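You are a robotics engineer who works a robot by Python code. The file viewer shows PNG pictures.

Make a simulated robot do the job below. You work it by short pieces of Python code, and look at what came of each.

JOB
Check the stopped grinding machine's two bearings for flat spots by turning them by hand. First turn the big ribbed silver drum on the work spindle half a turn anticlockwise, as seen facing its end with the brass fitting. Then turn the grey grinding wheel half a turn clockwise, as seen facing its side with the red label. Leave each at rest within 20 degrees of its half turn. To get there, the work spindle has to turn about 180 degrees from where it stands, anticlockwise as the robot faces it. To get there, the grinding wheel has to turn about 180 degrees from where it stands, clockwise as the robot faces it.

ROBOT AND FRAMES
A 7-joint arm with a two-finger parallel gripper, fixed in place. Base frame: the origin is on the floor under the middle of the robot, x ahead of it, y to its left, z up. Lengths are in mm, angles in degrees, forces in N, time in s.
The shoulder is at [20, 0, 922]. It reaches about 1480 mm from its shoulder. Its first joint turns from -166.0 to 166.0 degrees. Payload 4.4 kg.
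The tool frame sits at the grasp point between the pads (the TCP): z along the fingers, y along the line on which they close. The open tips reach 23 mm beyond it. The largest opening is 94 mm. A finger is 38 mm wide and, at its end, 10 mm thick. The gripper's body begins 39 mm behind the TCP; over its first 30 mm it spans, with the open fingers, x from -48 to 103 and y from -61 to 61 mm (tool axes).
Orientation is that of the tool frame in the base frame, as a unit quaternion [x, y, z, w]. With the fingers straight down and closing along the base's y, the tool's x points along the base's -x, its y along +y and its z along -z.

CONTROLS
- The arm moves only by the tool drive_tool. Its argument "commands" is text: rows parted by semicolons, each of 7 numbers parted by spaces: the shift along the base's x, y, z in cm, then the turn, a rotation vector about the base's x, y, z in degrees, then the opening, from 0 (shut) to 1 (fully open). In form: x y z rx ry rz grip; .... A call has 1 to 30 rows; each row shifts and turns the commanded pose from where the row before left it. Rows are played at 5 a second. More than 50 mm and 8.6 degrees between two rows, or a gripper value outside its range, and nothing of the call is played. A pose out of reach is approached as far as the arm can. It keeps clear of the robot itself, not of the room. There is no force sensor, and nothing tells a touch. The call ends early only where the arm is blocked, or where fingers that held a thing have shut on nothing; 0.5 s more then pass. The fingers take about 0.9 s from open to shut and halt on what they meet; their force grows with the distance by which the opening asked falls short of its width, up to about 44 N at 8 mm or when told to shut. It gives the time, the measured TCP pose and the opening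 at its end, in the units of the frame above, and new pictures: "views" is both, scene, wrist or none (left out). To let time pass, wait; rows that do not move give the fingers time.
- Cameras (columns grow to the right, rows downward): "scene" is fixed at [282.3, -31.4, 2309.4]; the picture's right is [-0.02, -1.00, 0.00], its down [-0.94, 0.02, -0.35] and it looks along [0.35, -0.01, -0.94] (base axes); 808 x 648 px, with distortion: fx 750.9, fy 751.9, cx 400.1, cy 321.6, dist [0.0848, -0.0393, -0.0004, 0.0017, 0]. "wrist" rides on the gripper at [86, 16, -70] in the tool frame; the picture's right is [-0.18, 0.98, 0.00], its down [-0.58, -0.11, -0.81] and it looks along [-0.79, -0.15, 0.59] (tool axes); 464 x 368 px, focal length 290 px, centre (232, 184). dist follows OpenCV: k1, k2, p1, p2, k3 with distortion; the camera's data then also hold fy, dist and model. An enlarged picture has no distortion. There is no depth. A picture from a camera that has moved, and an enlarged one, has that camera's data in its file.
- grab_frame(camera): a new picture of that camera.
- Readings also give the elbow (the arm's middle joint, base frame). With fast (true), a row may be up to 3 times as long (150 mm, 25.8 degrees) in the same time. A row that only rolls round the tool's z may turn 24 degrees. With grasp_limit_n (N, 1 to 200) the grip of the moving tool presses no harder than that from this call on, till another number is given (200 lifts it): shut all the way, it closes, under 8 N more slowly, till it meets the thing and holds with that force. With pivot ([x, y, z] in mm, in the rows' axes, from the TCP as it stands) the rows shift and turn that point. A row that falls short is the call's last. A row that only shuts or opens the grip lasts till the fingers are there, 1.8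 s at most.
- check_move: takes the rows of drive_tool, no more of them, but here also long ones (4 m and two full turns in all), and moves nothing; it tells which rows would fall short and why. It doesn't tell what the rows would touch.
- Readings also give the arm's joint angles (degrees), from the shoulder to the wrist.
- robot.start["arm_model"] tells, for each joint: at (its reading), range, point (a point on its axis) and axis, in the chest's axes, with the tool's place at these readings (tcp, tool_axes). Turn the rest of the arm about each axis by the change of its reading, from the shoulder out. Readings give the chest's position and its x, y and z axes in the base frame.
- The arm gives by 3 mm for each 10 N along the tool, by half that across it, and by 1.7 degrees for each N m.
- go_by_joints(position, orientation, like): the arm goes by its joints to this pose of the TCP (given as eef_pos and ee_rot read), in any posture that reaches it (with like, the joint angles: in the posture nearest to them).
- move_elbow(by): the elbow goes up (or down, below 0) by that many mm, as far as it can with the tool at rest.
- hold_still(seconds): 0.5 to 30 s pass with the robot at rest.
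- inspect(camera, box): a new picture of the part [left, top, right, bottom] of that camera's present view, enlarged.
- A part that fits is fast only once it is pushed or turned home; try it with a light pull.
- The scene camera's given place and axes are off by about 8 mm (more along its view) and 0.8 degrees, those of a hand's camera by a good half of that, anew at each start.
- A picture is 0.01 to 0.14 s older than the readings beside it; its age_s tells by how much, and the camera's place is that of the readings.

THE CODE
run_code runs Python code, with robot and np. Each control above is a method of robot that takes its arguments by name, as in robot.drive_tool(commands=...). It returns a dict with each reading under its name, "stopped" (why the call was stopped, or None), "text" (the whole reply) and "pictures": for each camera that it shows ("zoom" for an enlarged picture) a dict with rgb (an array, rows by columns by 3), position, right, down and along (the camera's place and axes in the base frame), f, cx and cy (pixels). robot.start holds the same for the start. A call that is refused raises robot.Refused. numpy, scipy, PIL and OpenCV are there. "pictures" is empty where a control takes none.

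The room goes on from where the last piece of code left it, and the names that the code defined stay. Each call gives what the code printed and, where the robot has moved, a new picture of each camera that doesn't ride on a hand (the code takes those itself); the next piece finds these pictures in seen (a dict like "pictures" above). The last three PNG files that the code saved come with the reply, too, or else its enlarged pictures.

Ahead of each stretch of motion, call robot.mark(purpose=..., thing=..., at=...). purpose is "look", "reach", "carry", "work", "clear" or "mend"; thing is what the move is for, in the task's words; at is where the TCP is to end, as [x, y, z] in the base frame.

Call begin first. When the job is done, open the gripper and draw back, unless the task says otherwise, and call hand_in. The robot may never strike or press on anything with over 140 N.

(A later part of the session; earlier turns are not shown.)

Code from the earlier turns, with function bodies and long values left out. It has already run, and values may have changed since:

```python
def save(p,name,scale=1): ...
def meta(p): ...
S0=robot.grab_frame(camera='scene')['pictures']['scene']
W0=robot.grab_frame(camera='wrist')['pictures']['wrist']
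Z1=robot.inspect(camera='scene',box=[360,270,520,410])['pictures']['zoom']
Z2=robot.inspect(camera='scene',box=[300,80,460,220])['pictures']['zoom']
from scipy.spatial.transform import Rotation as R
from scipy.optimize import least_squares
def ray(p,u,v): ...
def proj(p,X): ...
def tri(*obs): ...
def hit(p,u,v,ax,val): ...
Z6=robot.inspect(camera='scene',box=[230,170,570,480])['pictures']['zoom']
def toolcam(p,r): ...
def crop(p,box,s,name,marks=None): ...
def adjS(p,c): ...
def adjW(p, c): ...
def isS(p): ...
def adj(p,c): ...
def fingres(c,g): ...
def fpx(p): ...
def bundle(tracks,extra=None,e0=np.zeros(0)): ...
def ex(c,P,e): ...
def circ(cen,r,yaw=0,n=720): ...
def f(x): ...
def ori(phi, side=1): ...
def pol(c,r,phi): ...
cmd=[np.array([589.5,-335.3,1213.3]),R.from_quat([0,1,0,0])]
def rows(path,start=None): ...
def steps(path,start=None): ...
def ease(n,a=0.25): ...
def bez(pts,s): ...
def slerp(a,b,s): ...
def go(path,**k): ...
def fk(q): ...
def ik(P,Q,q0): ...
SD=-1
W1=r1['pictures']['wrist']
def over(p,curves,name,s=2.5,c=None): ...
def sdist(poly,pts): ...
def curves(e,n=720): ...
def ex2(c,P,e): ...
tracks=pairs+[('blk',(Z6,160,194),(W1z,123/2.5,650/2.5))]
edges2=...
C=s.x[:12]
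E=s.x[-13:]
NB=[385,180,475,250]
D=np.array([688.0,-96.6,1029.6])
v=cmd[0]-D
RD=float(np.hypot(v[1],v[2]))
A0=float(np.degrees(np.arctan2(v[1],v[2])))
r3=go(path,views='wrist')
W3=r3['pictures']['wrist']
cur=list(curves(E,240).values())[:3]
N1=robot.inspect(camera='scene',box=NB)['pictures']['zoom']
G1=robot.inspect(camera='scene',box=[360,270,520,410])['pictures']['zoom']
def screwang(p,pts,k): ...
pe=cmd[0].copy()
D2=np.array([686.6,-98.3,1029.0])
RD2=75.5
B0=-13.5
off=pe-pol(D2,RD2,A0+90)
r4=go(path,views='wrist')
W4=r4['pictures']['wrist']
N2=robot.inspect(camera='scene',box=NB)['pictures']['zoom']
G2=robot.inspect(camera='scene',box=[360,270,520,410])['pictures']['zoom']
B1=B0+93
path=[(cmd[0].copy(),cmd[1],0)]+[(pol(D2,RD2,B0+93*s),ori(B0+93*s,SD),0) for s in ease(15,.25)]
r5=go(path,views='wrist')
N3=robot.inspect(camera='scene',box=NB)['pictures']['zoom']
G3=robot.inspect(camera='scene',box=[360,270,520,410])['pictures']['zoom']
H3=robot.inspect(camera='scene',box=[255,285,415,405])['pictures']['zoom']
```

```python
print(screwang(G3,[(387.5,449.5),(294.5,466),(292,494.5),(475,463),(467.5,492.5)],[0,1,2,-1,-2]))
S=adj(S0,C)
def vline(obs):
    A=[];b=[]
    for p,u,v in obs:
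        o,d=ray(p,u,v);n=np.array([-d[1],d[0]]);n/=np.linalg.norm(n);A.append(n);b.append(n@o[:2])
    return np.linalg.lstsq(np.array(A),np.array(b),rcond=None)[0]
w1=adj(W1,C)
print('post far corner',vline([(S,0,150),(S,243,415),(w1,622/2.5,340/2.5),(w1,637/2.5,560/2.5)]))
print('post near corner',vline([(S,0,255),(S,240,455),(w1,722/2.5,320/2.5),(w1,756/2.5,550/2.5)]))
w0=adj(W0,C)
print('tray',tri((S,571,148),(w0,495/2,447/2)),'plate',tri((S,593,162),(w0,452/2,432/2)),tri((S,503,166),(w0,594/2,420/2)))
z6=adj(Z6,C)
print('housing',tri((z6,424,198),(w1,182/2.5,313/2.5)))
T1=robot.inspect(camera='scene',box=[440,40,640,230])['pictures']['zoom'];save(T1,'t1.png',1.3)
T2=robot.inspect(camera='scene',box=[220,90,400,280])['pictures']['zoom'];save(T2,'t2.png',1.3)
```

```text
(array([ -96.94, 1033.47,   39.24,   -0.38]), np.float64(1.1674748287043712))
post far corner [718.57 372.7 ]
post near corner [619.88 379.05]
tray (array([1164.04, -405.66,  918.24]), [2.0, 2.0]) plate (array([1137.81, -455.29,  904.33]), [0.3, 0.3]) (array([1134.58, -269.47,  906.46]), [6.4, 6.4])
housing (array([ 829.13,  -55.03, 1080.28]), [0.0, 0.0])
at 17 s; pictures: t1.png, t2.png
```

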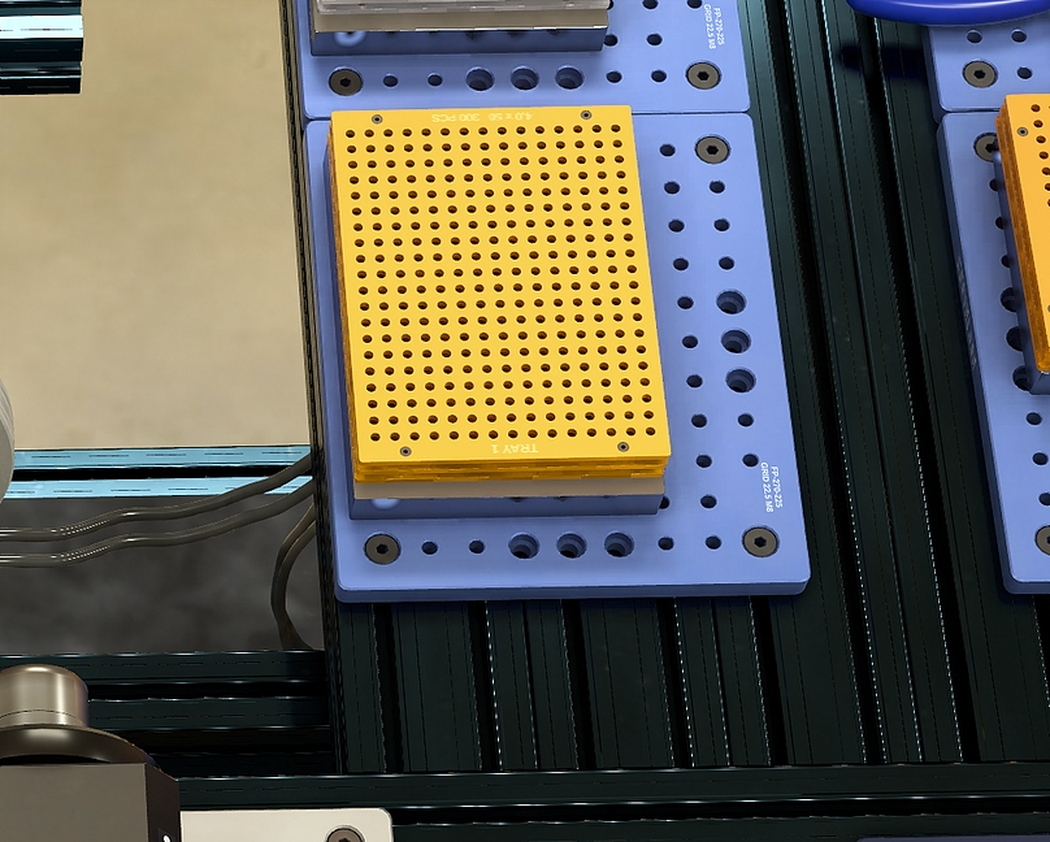

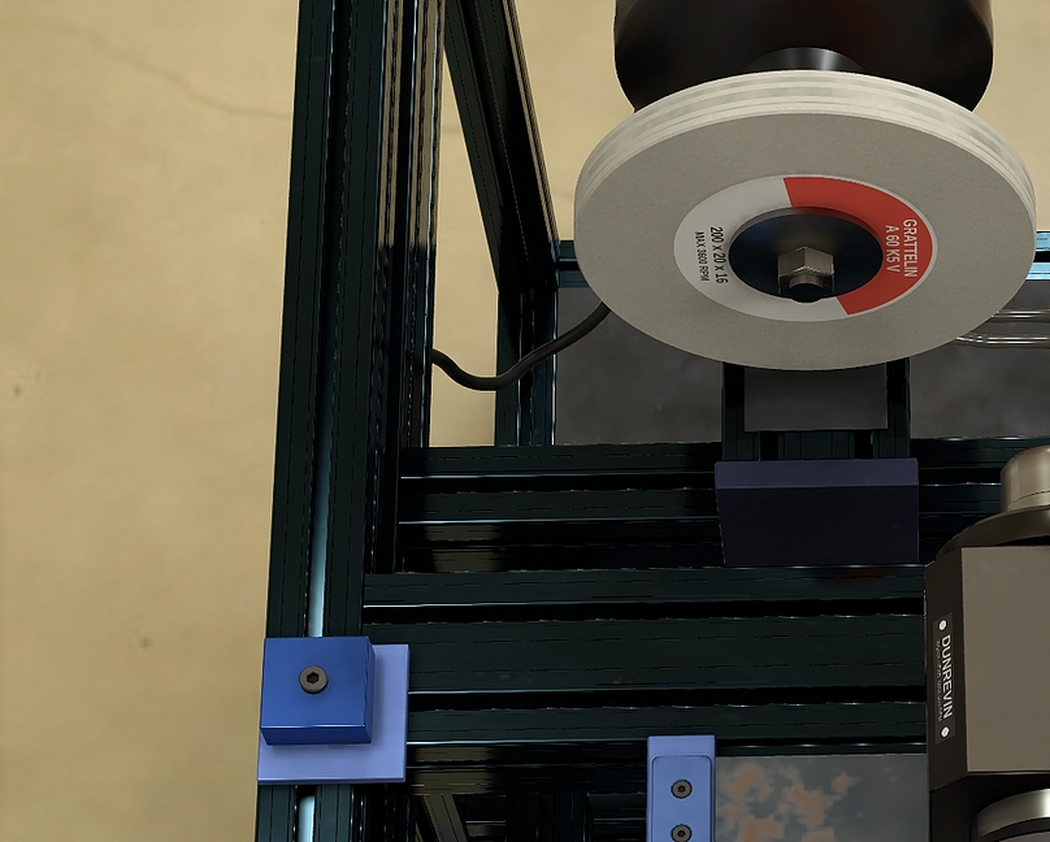

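```python
Wc=np.array([1108,10,1041.]);PS=94
pe,qe=cmd[0].copy(),cmd[1]
Pa=pol(D2,116,B1);Pb=pol(Wc,148,PS)
dense=[pe+(Pa-pe)*s for s in np.linspace(0,1,40,endpoint=False)]+[bez([Pa,pol(D2,185,B1),[880,140,1065],Pb+[-70,18,5],Pb],s) for s in np.linspace(0,1,400)]
dense=np.array(dense);L=np.r_[0,np.cumsum(np.linalg.norm(np.diff(dense,axis=0),axis=1))];print(L[-1])
st=np.array([7,15,20,25,31,38,44,46,46,46,46,44,38,29,18,7.]);st*=L[-1]/st.sum();ls=np.cumsum(st)
path=[(pe,qe,1)]
for l in ls:
    u=np.clip((l-45)/(L[-1]-45),0,1)
    path.append((np.array([np.interp(l,L,dense[:,i]) for i in range(3)]),ori(B1+(PS-B1)*u,SD),1 if l<170 else 0.58))
print(steps(path));q=np.array(r5['joint angles'])
for P,Q,g in path[::2]:
    q=ik(P,Q,q);pts=fk(q)[2];print(P.round(0),g,q.round(0),pts[3].round(0),pts[4].round(0),pts[5].round(0))
chk=robot.check_move(commands=rows(path))['text'];print(chk)
assert 'every row' in chk
robot.mark(purpose='reach',thing='grey grinding wheel',at=pol(Wc,93,PS).round(0).tolist())
r6=go(path,views='wrist');W6=r6['pictures']['wrist'];cw=list(curves(E,240).values())[3:];over(W6,cw,'w6.png',2.5)
K6=robot.inspect(camera='scene',box=[220,90,440,250])['pictures']['zoom'];save(K6,'k6.png',1.5)
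G6=robot.inspect(camera='scene',box=[360,270,520,410])['pictures']['zoom'];save(G6,'g6.png')
```

```text
507.8494078185938
[46.72  1.46]
[ 687.  -24. 1043.] 1 [-13.   4.  28. 108. -74.  90. -39.] [ 258.   54. 1521.] [ 420.   90. 1400.] [ 687.  150. 1075.]
[ 687.   -2. 1047.] 1 [-14.   4.  27. 108. -72.  91. -39.] [ 257.   61. 1521.] [ 419.  103. 1401.] [ 687.  172. 1079.]
[ 696.   41. 1054.] 1 [-18.   6.  27. 106. -70.  94. -40.] [ 265.   78. 1517.] [ 427.  129. 1401.] [ 696.  215. 1084.]
[ 752.   82. 1058.] 1 [-19.  11.  25.  99. -71.  98. -41.] [ 310.  102. 1496.] [ 474.  160. 1386.] [ 752.  258. 1081.]
[ 836.  117. 1056.] 0.58 [-20.  19.  23.  90. -73. 101. -45.] [ 374.  127. 1458.] [ 543.  188. 1358.] [ 836.  293. 1071.]
[ 926.  142. 1050.] 0.58 [-19.  28.  20.  81. -76. 104. -49.] [ 439.  147. 1409.] [ 615.  209. 1322.] [ 926.  319. 1056.]
[1016.  158. 1041.] 0.58 [-19.  37.  17.  70. -80. 106. -54.] [ 501.  162. 1349.] [ 684.  223. 1277.] [1016.  335. 1038.]
[1083.  161. 1033.] 0.58 [-18.  45.  14.  62. -84. 107. -59.] [ 546.  167. 1296.] [ 734.  227. 1238.] [1083.  338. 1023.]
[1108.  158. 1031.] 0.58 [-17.  48.  12.  59. -85. 107. -61.] [ 563.  167. 1275.] [ 752.  225. 1222.] [1108.  334. 1018.]
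every row is in reach
time_s: 21.5
eef_pos: [1108.0, 158.1, 1029.8]
ee_rot: [0.482, -0.484, 0.515, 0.518]
gripper_width: 54.9
joint angles: [-17.1, 47.6, 12.9, 58.2, -85.0, 107.1, -61.3]
elbow: [563.4, 167.0, 1273.9]
joints allow a turn about the tool's z of: [240.0, -110.0]
chest position: [0.5, 1.9, 922.3]
chest axes: [[1.0, 0.0, 0.0], [0.0, 1.0, 0.0], [0.0, 0.0, 1.0]]
stopped None err [ 0.    0.46 -0.88] [ 0.16  0.05 -0.29]
at 21 s; pictures: scene, w6.png, k6.png, g6.png
```

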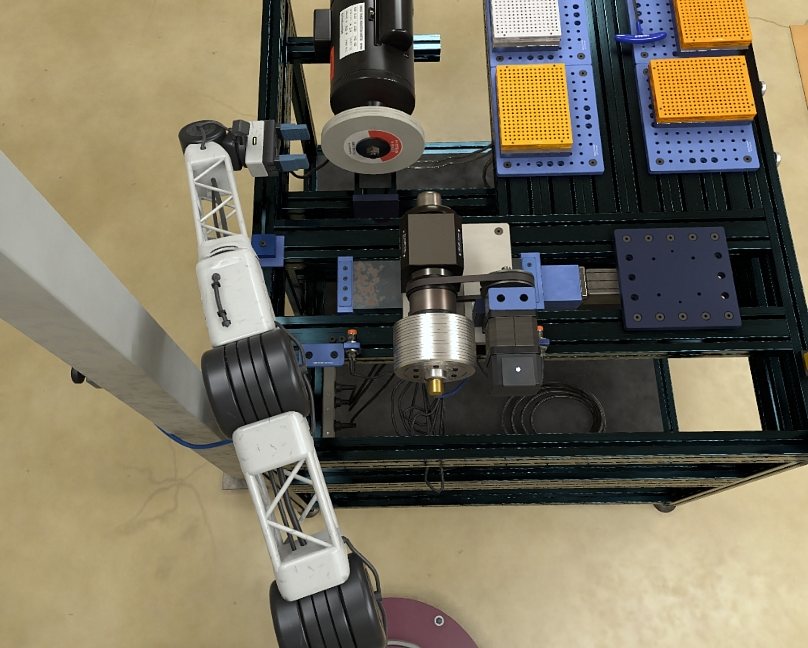

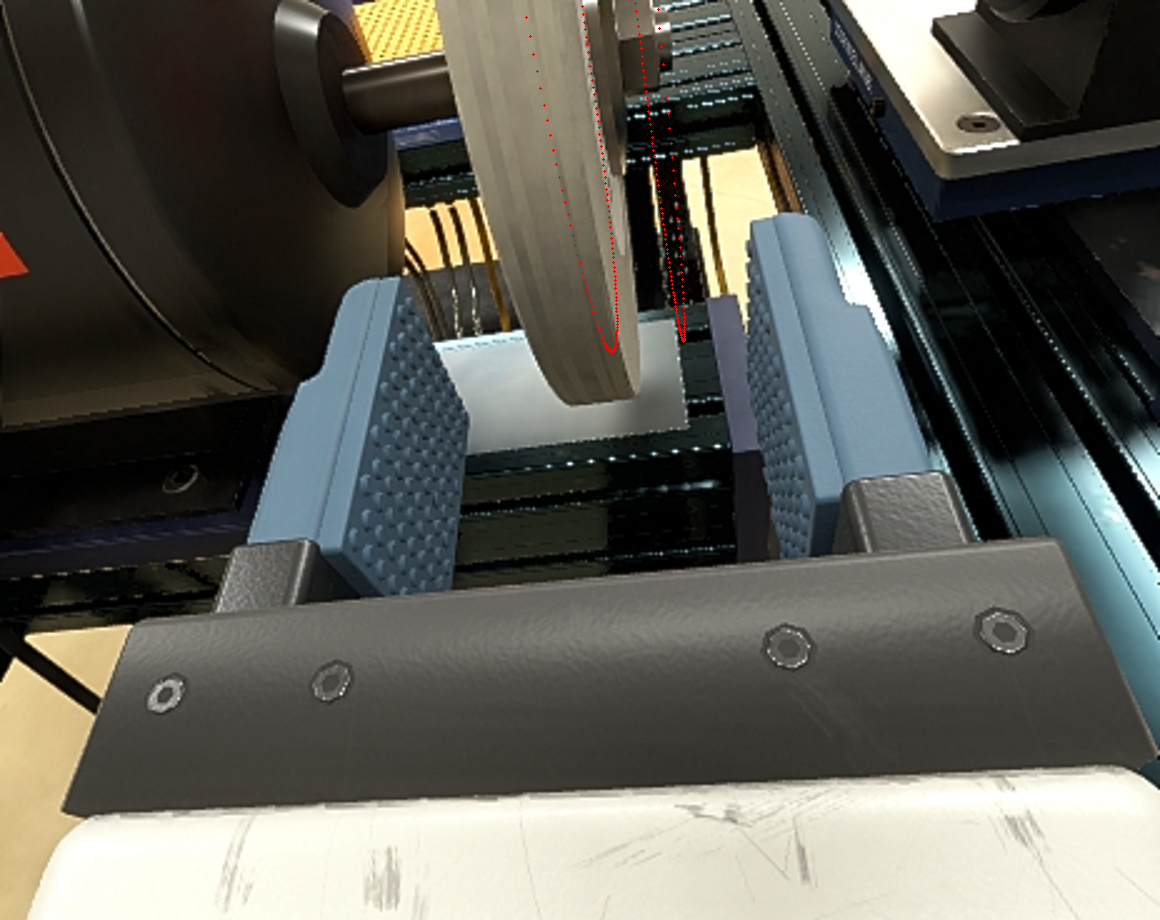

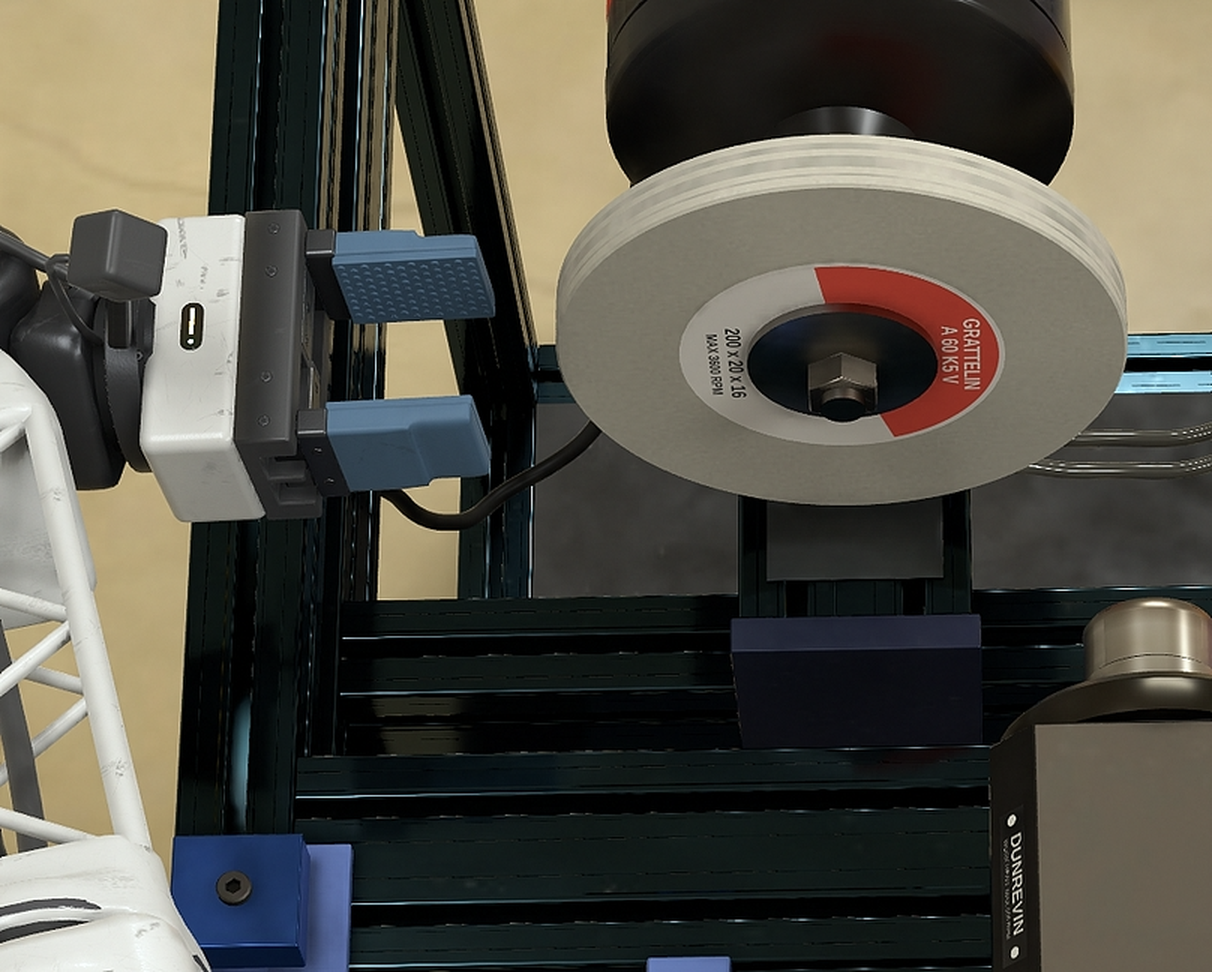

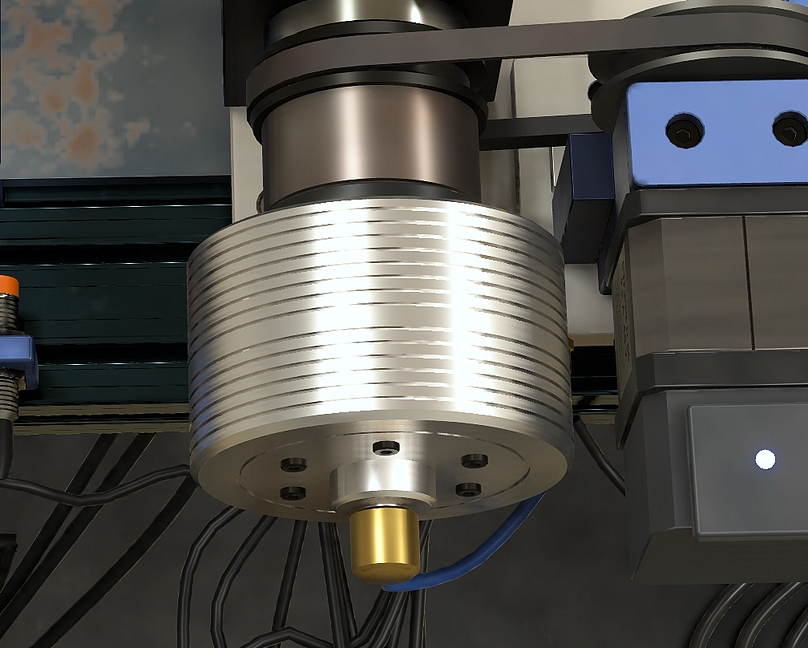

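```python
edges=edges2+[(W6,2.5,'wb',[(435,5),(468,160),(540,372),(575,405)]),(W6,2.5,'w',[(581,5),(632,399),(626,190),(638,330)])]
tracks2=tracks+[('db1',(K6,732/1.5,618/1.5),(W6,733/2.5,453/2.5)),('db2',(K6,980/1.5,614/1.5),(W6,708/2.5,298/2.5)),('db3',(K6,981/1.5,647/1.5),(W6,736/2.5,295/2.5)),('ps',(Z6,610,128),(W6,978/2.5,123/2.5)),('sh1',(K6,767/1.5,580/1.5),(W6,687/2.5,428/2.5)),('sh2',(K6,944/1.5,577/1.5),(W6,673/2.5,320/2.5))]
scr=np.array([[25.4,y,-47.5] for y in(-39.1,-21.5,21.5,39.1)])
def tw(r,X):return R.from_quat(r['ee_rot']).apply(X)+r['eef_pos']
def ex3(c,P,e):
    r=[ex2(c,P,e)]
    r.append((proj(adj(K6,c),tw(r6,scr))-np.array([(275,229),(271,271),(267,377),(264,420)])/1.5).ravel()/fpx(K6)/.7)
    r.append((proj(adj(H3,c),tw(r5,scr))-np.array([(854,295),(854,368),(855,550),(855,625)])/1.5).ravel()/fpx(H3)/.7)
    ax=np.array([np.cos(np.radians(e[7])),np.sin(np.radians(e[7])),0])
    r.append((proj(adj(W6,c),[e[8:11]+e[13]*ax,e[8:11]+e[14]*ax])-np.array([(400,93),(665,38)])/2.5).ravel()/.8)
    return np.concatenate(r)
e1=np.r_[E,50,-25];e1[8:11]=[1104,10,1030]
s,sd=bundle(tracks2,ex3,e1);C=s.x[:12];E3=s.x[-15:];print(C,s.cost);print(E3);print(sd[-15:])
for t,X in zip(tracks2,s.x[20:-15].reshape(-1,3)):print(t[0],X)
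cw=list(curves(E3,240).values())[3:];over(W6,cw,'w6.png',2.5)
z6=adj(Z6,C);k6=adj(K6,C)
print('housing',tri((z6,424,198),(adj(W1,C),182/2.5,313/2.5)))
for nm,u,v,z in[('hfR',518,90,1085),('hnR',521,197,1085),('hcR',533,98,1060),('pulley top',628,212,1085),('collar',468,75,1085)]:print(nm,hit(z6,u,v,2,z))
for u,v in[(219,5),(312,5),(178,800),(283,750)]:print('rail',hit(k6,u/1.5,v/1.5,2,893))
```

```text
[-3.7   2.12 -0.26  0.04  0.62  0.02 -2.48  0.31 -4.77  0.15 -0.1   0.21] 150.5479838171802
[ 914.81  644.2   -98.48 1030.99   73.08    2.87   84.62    0.43 1106.77    6.94 1030.66  101.51   20.84   60.48  -21.19]
[3.3  0.28 0.47 0.95 0.35 0.18 0.42 0.18 0.54 0.69 0.93 0.37 0.58 0.86 0.78]
s1 [ 781.34 -680.03  914.77]
s2 [ 781.02 -635.47  914.83]
s3 [ 951.65 -504.45  914.86]
s4 [ 951.9  -548.54  914.75]
h1 [ 823.31 -679.69  914.82]
h2 [ 909.21 -504.    914.89]
h3 [ 866.22 -504.3   914.75]
h4 [ 905.68 -551.96  914.88]
h5 [ 827.75 -552.44  914.72]
prox [ 755.67 -309.04  933.68]
mh [ 758.75 -254.65 1089.97]
sc [ 900.33 -304.07  912.16]
led [ 627.78 -234.06 1095.47]
blk [918.65 196.18 902.6 ]
db1 [1075.98   53.92  898.24]
db2 [1075.32  -41.53  898.86]
db3 [1062.    -41.77  897.68]
ps [ 996.97 -252.72  869.25]
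sh1 [1091.86   40.07  899.93]
sh2 [1092.13  -28.17  899.26]
housing (array([ 828.56,  -57.31, 1082.35]), [0.1, 0.1])
hfR [ 928.45 -141.81 1085.  ]
hnR [ 826.6  -139.65 1085.  ]
hcR [ 933.48 -157.05 1060.  ]
pulley top [ 810.76 -229.5  1085.  ]
collar [ 944.11  -98.8  1085.  ]
rail [1367.76  263.96  893.  ]
rail [1366.92  225.89  893.  ]
rail [1005.38  264.49  893.  ]
rail [1025.76  225.4   893.  ]
at 21 s; pictures: w6.png
```

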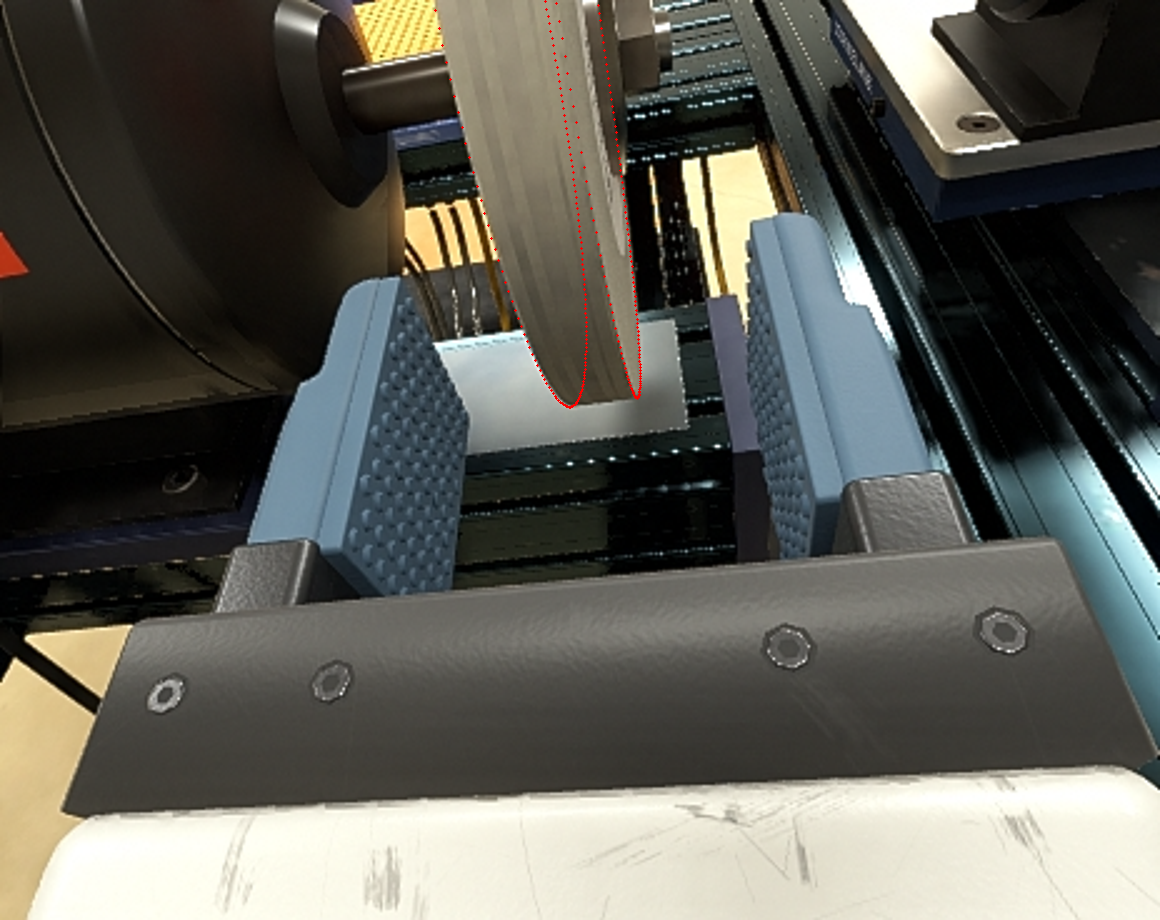

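```python
Wc=np.array([1117.2,7,1030.7])
boxes={'rail':([540,222,850],[1700,266,898]),'blueblk':([915,205,890],[980,266,945]),'housing':([824,-142,900],[932,-55,1088]),'housing2':([824,-158,900],[950,-40,1062]),'motor':([590,-280,980],[825,-185,1096]),'tray':([1140,-410,890],[1360,-252,955]),'plate':([1105,-480,850],[1700,-240,915]),'wmotor':([1175,-80,945],[1500,95,1120]),'cap':([1230,-90,1080],[1400,0,1180]),'post':([615,370,0],[720,480,2500])}
def cloud(q):
    p,Rq,pts,ax=fk(q);a5,a6=ax[4],ax[5];b=np.cross(a5,a6);o=[]
    for t in np.linspace(40,420,39):
        h=47 if t<270 else 62
        for u in np.linspace(-h,h,7):
            for sg in(-h,h):o+=[pts[5]-a5*t+a6*u+b*sg,pts[5]-a5*t+a6*sg+b*u]
    for an in np.linspace(0,6.28,36):
        for h in(-56,0,56):o.append(pts[5]+a6*h+53*(np.cos(an)*a5+np.sin(an)*b))
        for z in(-80,-125):o.append(p+Rq.apply([72*np.cos(an),72*np.sin(an),z]))
    o+=[pts[5]+70*a6,pts[5]-70*a6]
    for x in(-48,108):
        for y in(-61,61):
            for z in(-39,-90):o.append(p+Rq.apply([x,y,z]))
    return np.array(o)
def clr(q):
    c=cloud(q);return {k:int(np.linalg.norm(np.maximum(0,np.maximum(np.array(a)-c,c-np.array(b))),axis=1).min()) for k,(a,b) in boxes.items()}
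q=np.array(r6['joint angles'])
for a in(100,97,95,92,60,30,0,-30,-60,-75,-80,-83,-85,-88):
    q=ik(pol(Wc,95,a),ori(a,SD),q);print(a,q.round(0),{k:v for k,v in clr(q).items() if v<80})
```

```text
100 [-14.  48.  14.  59. -91. 107. -60.] {'rail': 10, 'blueblk': 55, 'wmotor': 35}
97 [-14.  47.  14.  59. -89. 106. -60.] {'rail': 25, 'blueblk': 67, 'wmotor': 39}
95 [-14.  47.  13.  59. -87. 105. -60.] {'rail': 35, 'blueblk': 75, 'wmotor': 41}
92 [-14.  47.  13.  59. -85. 103. -61.] {'rail': 49, 'wmotor': 44}
60 [-12.  42.  11.  58. -58.  90. -66.] {'wmotor': 52}
30 [ -7.  38.   9.  58. -30.  81. -76.] {'wmotor': 20, 'cap': 55}
0 [ -0.  37.   8.  58.   0.  77. -90.] {'wmotor': 44, 'cap': 48}
-30 [   7.   38.   10.   58.   30.   80. -103.] {'wmotor': 50, 'cap': 41}
-60 [  12.   41.   12.   58.   58.   89. -114.] {'wmotor': 19, 'cap': 51}
-75 [  13.   43.   13.   58.   71.   95. -117.] {'housing': 54, 'housing2': 59, 'motor': 59, 'tray': 55, 'plate': 71, 'wmotor': 30, 'cap': 55}
-80 [  13.   44.   13.   59.   75.   97. -118.] {'housing': 41, 'housing2': 47, 'motor': 48, 'tray': 48, 'plate': 61, 'wmotor': 36, 'cap': 58}
-83 [  13.   44.   14.   59.   78.   99. -119.] {'housing': 33, 'housing2': 40, 'motor': 42, 'tray': 34, 'plate': 59, 'wmotor': 40, 'cap': 59}
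-85 [  14.   45.   14.   59.   79.  100. -119.] {'housing': 27, 'housing2': 35, 'motor': 36, 'tray': 25, 'plate': 58, 'wmotor': 42, 'cap': 61}
-88 [  14.   45.   14.   59.   82.  101. -119.] {'housing': 19, 'housing2': 29, 'motor': 29, 'tray': 11, 'plate': 50, 'wmotor': 45, 'cap': 62}
at 21 s; pictures: none, as the robot has not moved
```

```python
PS=96.5;RW=95
p0,q0=cmd[0].copy(),cmd[1]
def wp_(a,r=RW):return pol(Wc,r,a)+[-0.5*np.sin(np.radians(a)),0,0]
path=[(bez([p0,wp_(PS,138),wp_(PS,118),wp_(PS)],s),slerp(q0,ori(PS,SD),s),0.58) for s in ease(6,.35)]
path.append((path[-1][0],path[-1][1],0))
robot.mark(purpose='reach',thing='grey grinding wheel',at=wp_(PS).round(0).tolist())
r7=go(path,views='wrist');W7=r7['pictures']['wrist'];over(W7,cw,'w7.png',2)
K7=robot.inspect(camera='scene',box=[220,90,440,250])['pictures']['zoom'];save(K7,'k7.png',1.5)
swing=[(wp_(PS-180*s),ori(PS-180*s,SD),0) for s in ease(29,.2)];print(steps(swing),robot.check_move(commands=rows(swing))['text'])
```

```text
time_s: 23.8
eef_pos: [1116.5, 100.9, 1020.9]
ee_rot: [0.472, -0.471, 0.526, 0.528]
gripper_width: 20.9
joint angles: [-14.2, 47.2, 13.7, 59.5, -88.3, 105.5, -60.3]
elbow: [570.1, 138.0, 1273.7]
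joints allow a turn about the tool's z of: [240.0, -110.0]
chest position: [0.4, 1.9, 922.3]
chest axes: [[1.0, 0.0, 0.0001], [0.0, 1.0, 0.0], [-0.0001, 0.0, 1.0]]
stopped None err [-0.2  -0.49  0.95] [ 0.14  0.17 -0.07]
[12.85  7.76] every row is in reach
at 24 s; pictures: scene, w7.png, k7.png
```

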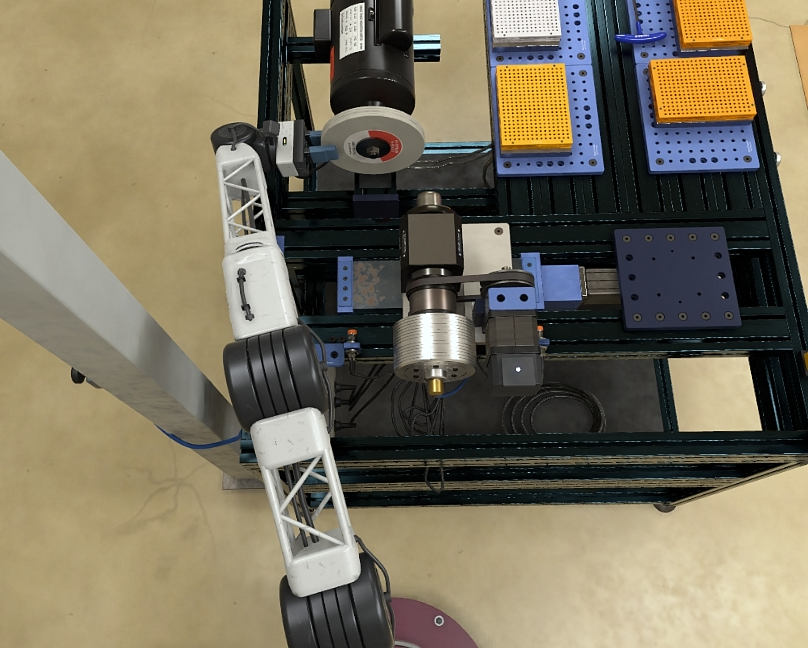

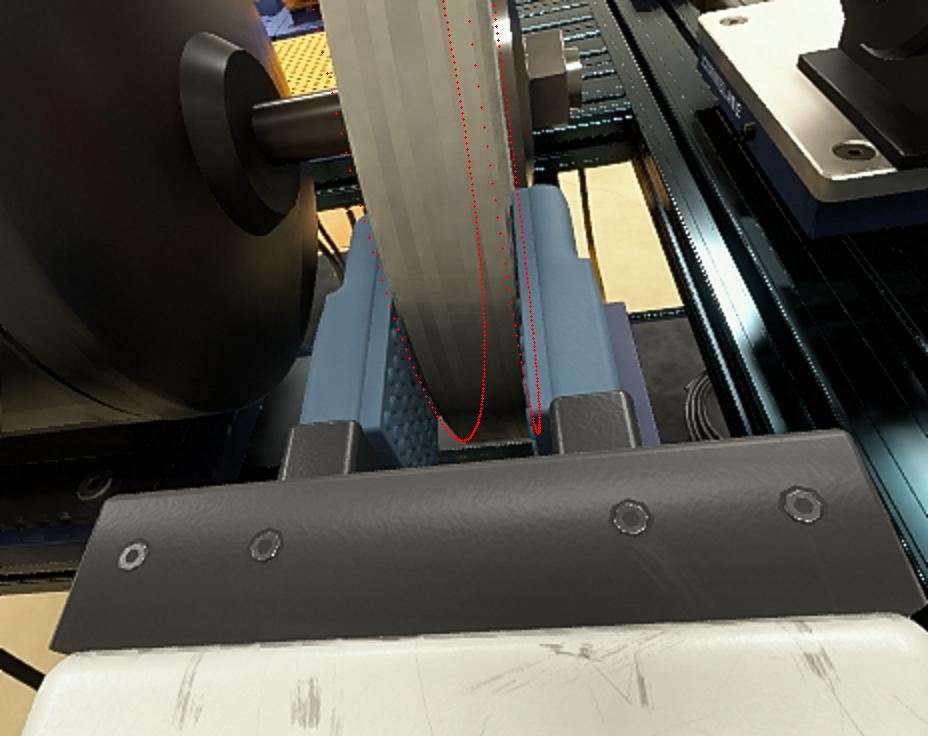

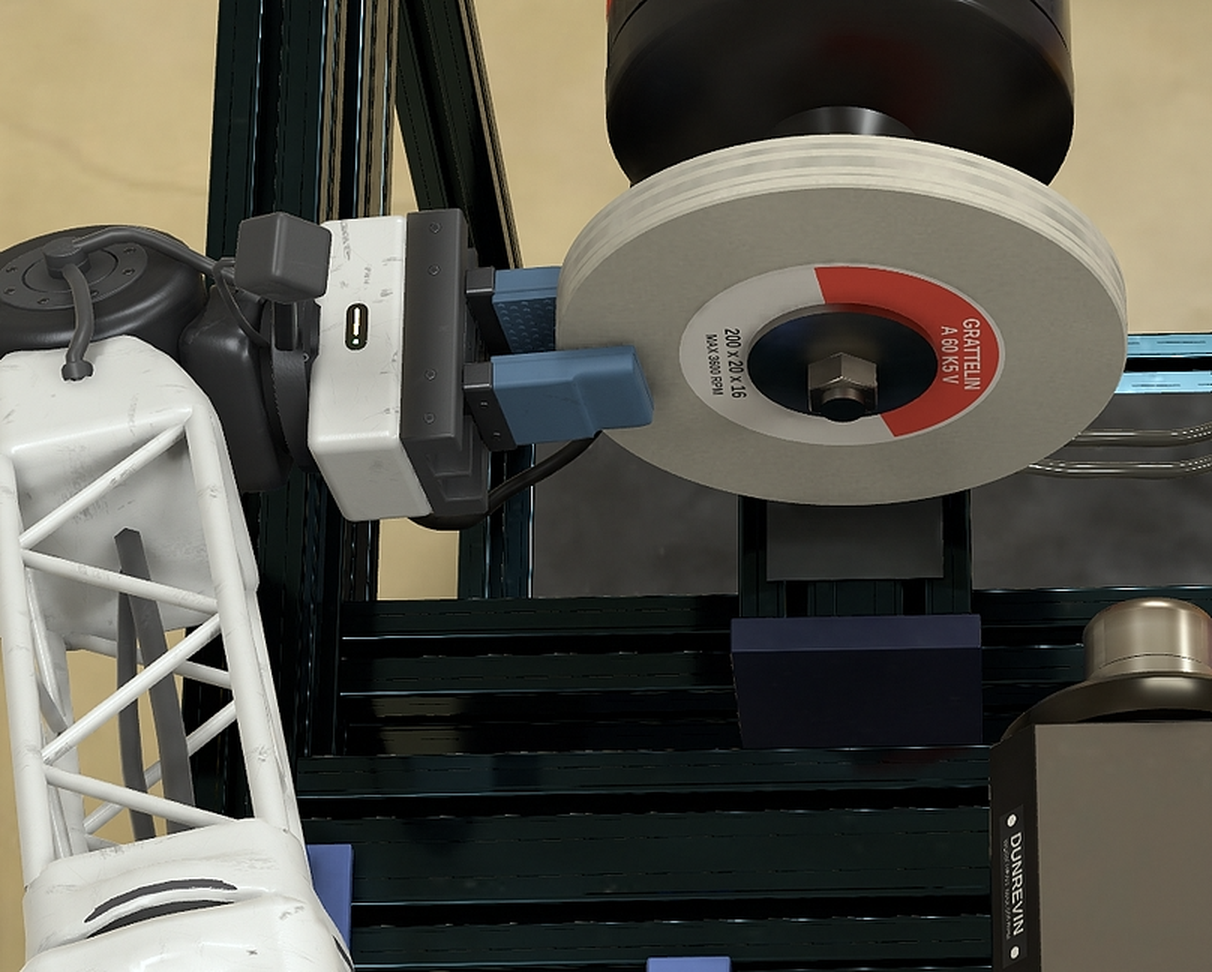

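```python
robot.mark(purpose='work',thing='grey grinding wheel',at=wp_(PS-180).round(0).tolist())
r8=go(swing,views='wrist');W8=r8['pictures']['wrist'];over(W8,cw,'w8.png',2)
K8=robot.inspect(camera='scene',box=[300,80,460,220])['pictures']['zoom'];save(K8,'k8.png',1.6)
```

```text
time_s: 30.0
eef_pos: [1115.9, -87.6, 1043.4]
ee_rot: [0.522, -0.521, -0.477, -0.478]
gripper_width: 20.9
joint angles: [13.5, 44.3, 13.9, 58.9, 79.2, 99.6, -118.6]
elbow: [554.2, -128.0, 1301.5]
joints allow a turn about the tool's z of: [290.0, -50.0]
chest position: [0.4, 1.9, 922.3]
chest axes: [[1.0, 0.0, 0.0002], [0.0, 1.0, 0.0], [-0.0002, 0.0, 1.0]]
stopped None err [-1.8  -0.21  1.95] [ 1.46 -0.11  0.01]
at 30 s; pictures: scene, w8.png, k8.png
```

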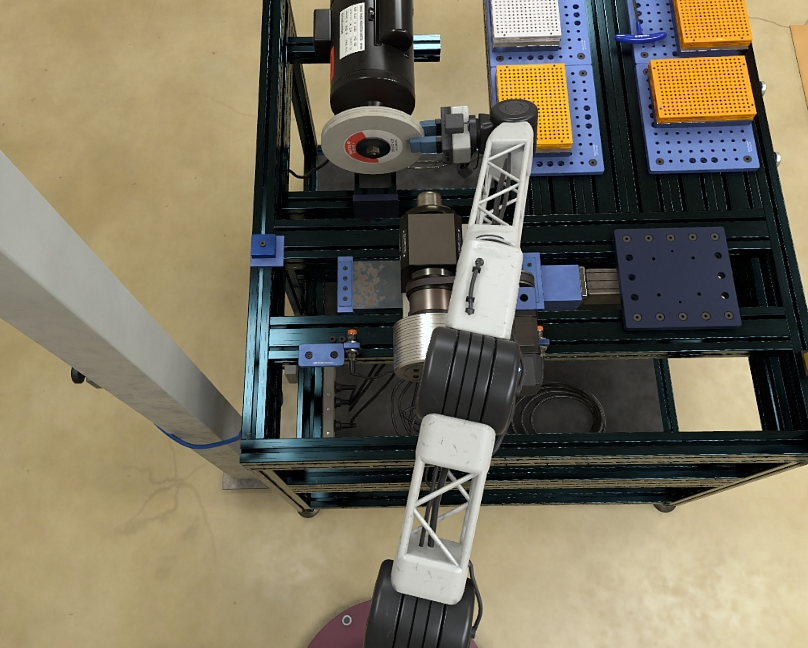

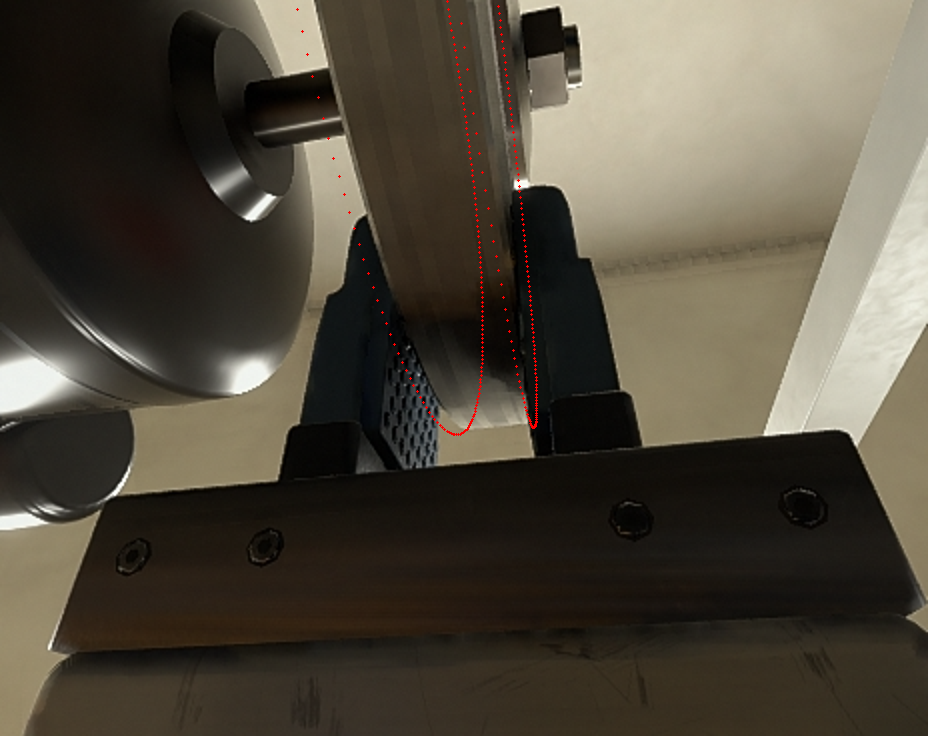

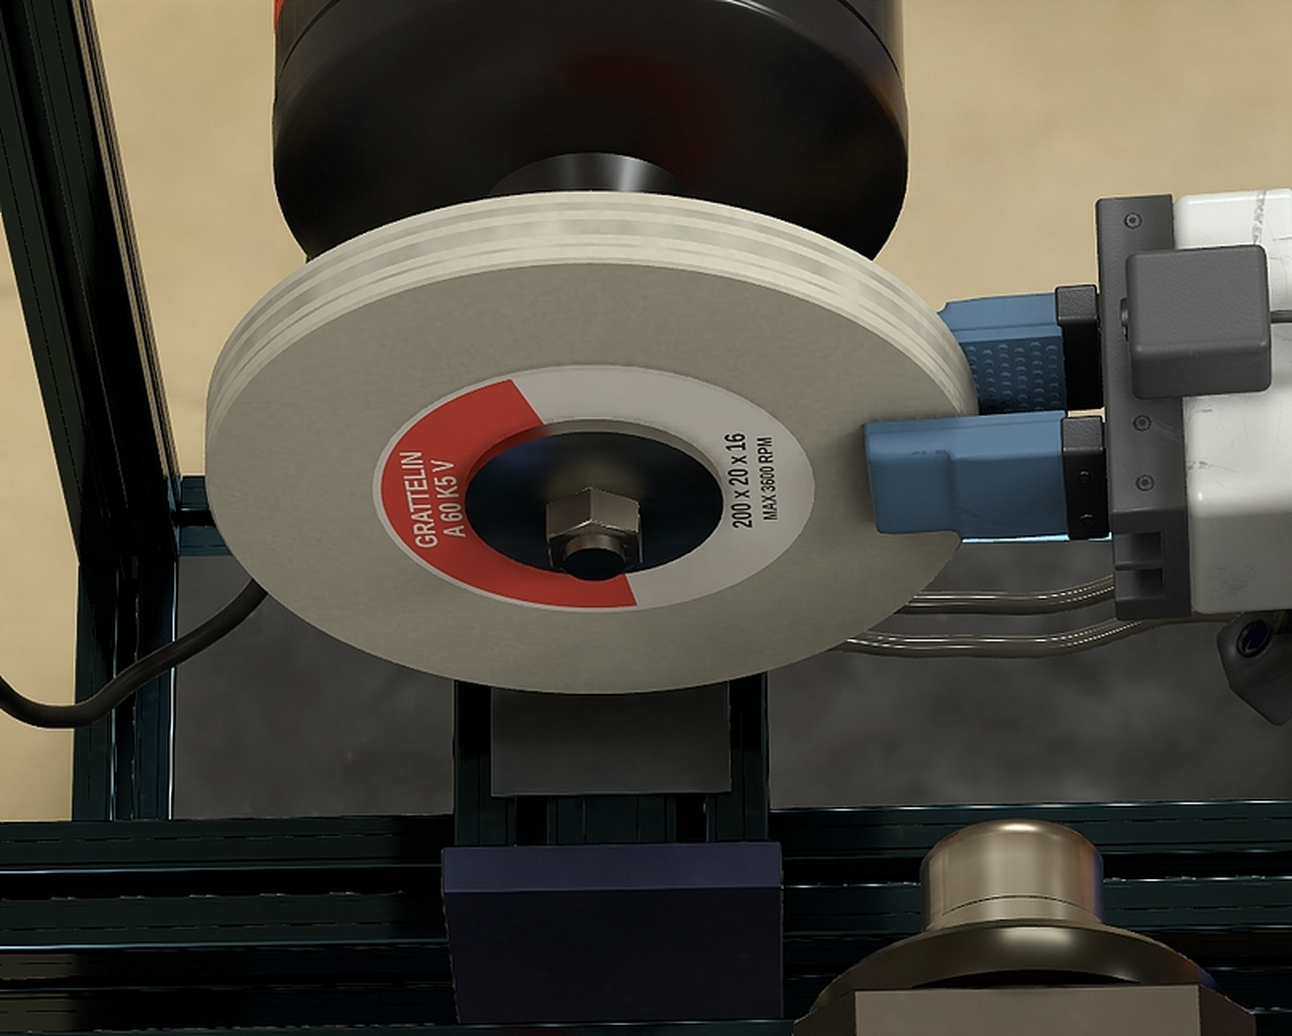

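```python
pe,qe=cmd[0].copy(),cmd[1];Pf=np.array([1070,-215,1180.])
path=[(pe,qe,0.62)]
for s_ in ease(9,.35):
    P=bez([pe,pe+[0,-65,22],pe+[-10,-110,70],Pf],s_);rr=np.hypot(*(P-Wc)[1:])
    path.append((P,ori(PS-180+18*s_,SD),1 if rr>130 else 0.62))
q=np.array(r8['joint angles'])
mins=[]
for P,Q,g in path:
    q=ik(P,Q,q);mins.append(min(clr(q).values()))
print(mins,steps(path));assert min(mins)>20
robot.mark(purpose='clear',thing='grey grinding wheel',at=Pf.tolist())
r9=go(path)
K9=robot.inspect(camera='scene',box=[300,80,460,220])['pictures']['zoom'];save(K9,'k9.png')
G9=robot.inspect(camera='scene',box=[360,270,520,410])['pictures']['zoom'];save(G9,'g9.png')
def redang(p):
    a=np.arange(0,360,.5);uv=proj(adj(p,C),[pol(E3[8:11],52.5,x) for x in a]);px=p['rgb'][uv[:,1].astype(int),uv[:,0].astype(int)].astype(float)
    m=px[:,0]>1.6*px[:,1];return np.degrees(np.angle(np.exp(1j*np.radians(a[m])).sum())),m.sum()/2
a0,a1=redang(Z2),redang(K9);print(a0,a1,'wheel clockwise',(a0[0]-a1[0])%360)
```

```text
[31, 34, 39, 21, 43, 59, 90, 118, 136, 143] [34.78  3.08]
time_s: 32.9
eef_pos: [1069.4, -214.1, 1179.8]
ee_rot: [-0.594, 0.594, 0.383, 0.383]
gripper_width: 93.9
joint angles: [19.7, 38.9, 10.2, 56.0, 60.7, 100.8, -112.2]
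elbow: [489.5, -164.9, 1370.6]
joints allow a turn about the tool's z of: [280.0, -60.0]
chest position: [0.5, 1.9, 922.3]
chest axes: [[1.0, -0.0001, 0.0], [0.0001, 1.0, 0.0], [0.0, 0.0, 1.0]]
stopped None err [-0.6  0.9 -0.2] [ 0.13 -0.   -0.  ]
(np.float64(-75.73750582039129), np.float64(162.5)) (np.float64(105.6133069896539), np.float64(164.5)) wheel clockwise 178.6491871899548
at 33 s; pictures: scene, k9.png, g9.png
```

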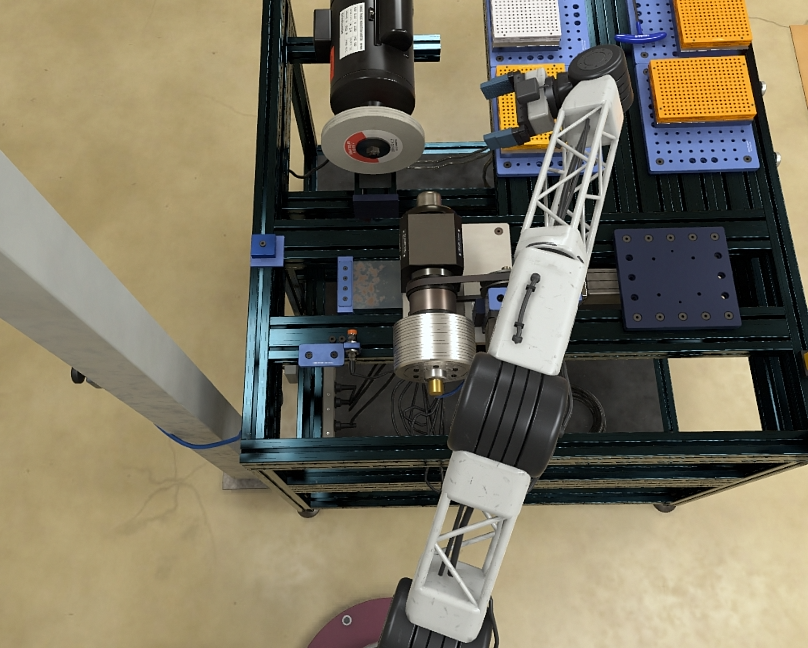

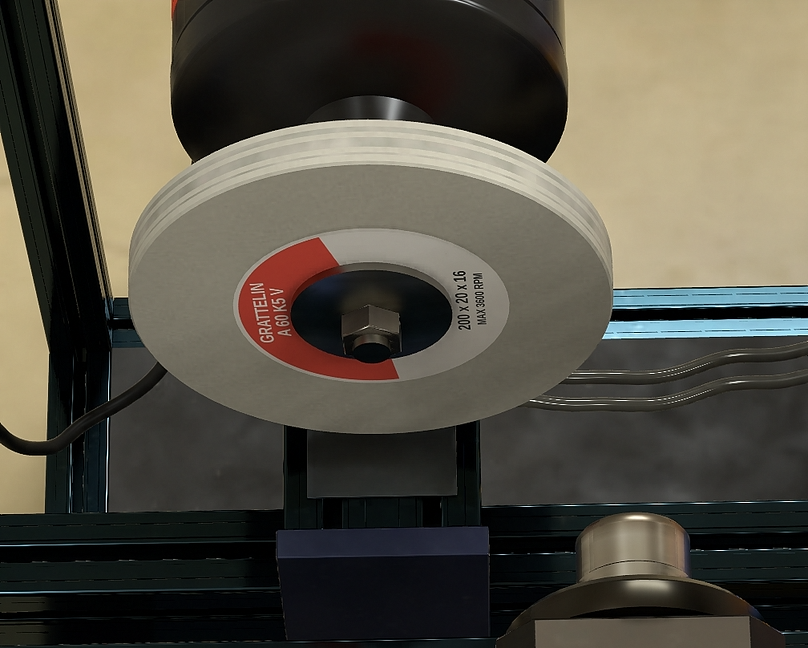

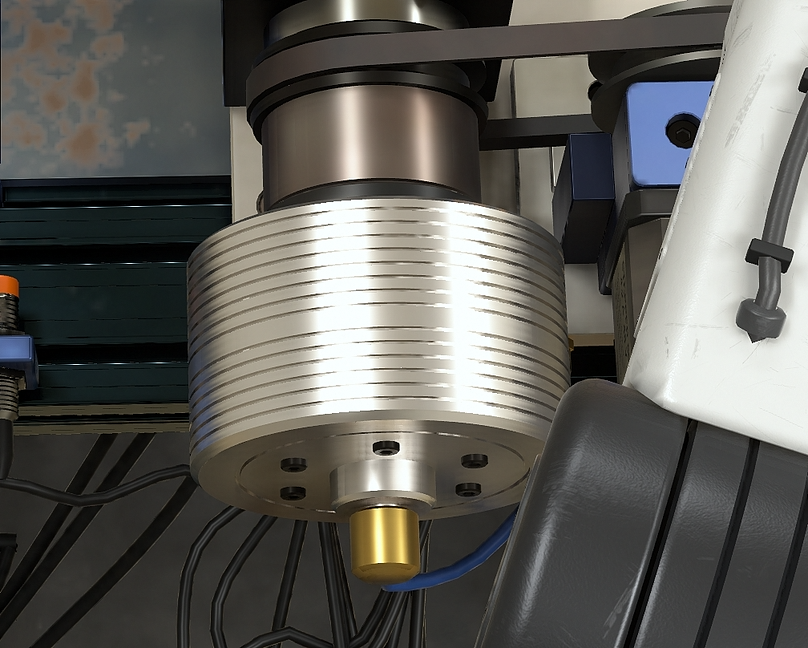

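Request:
hand_in()

```text
Handed in.
```

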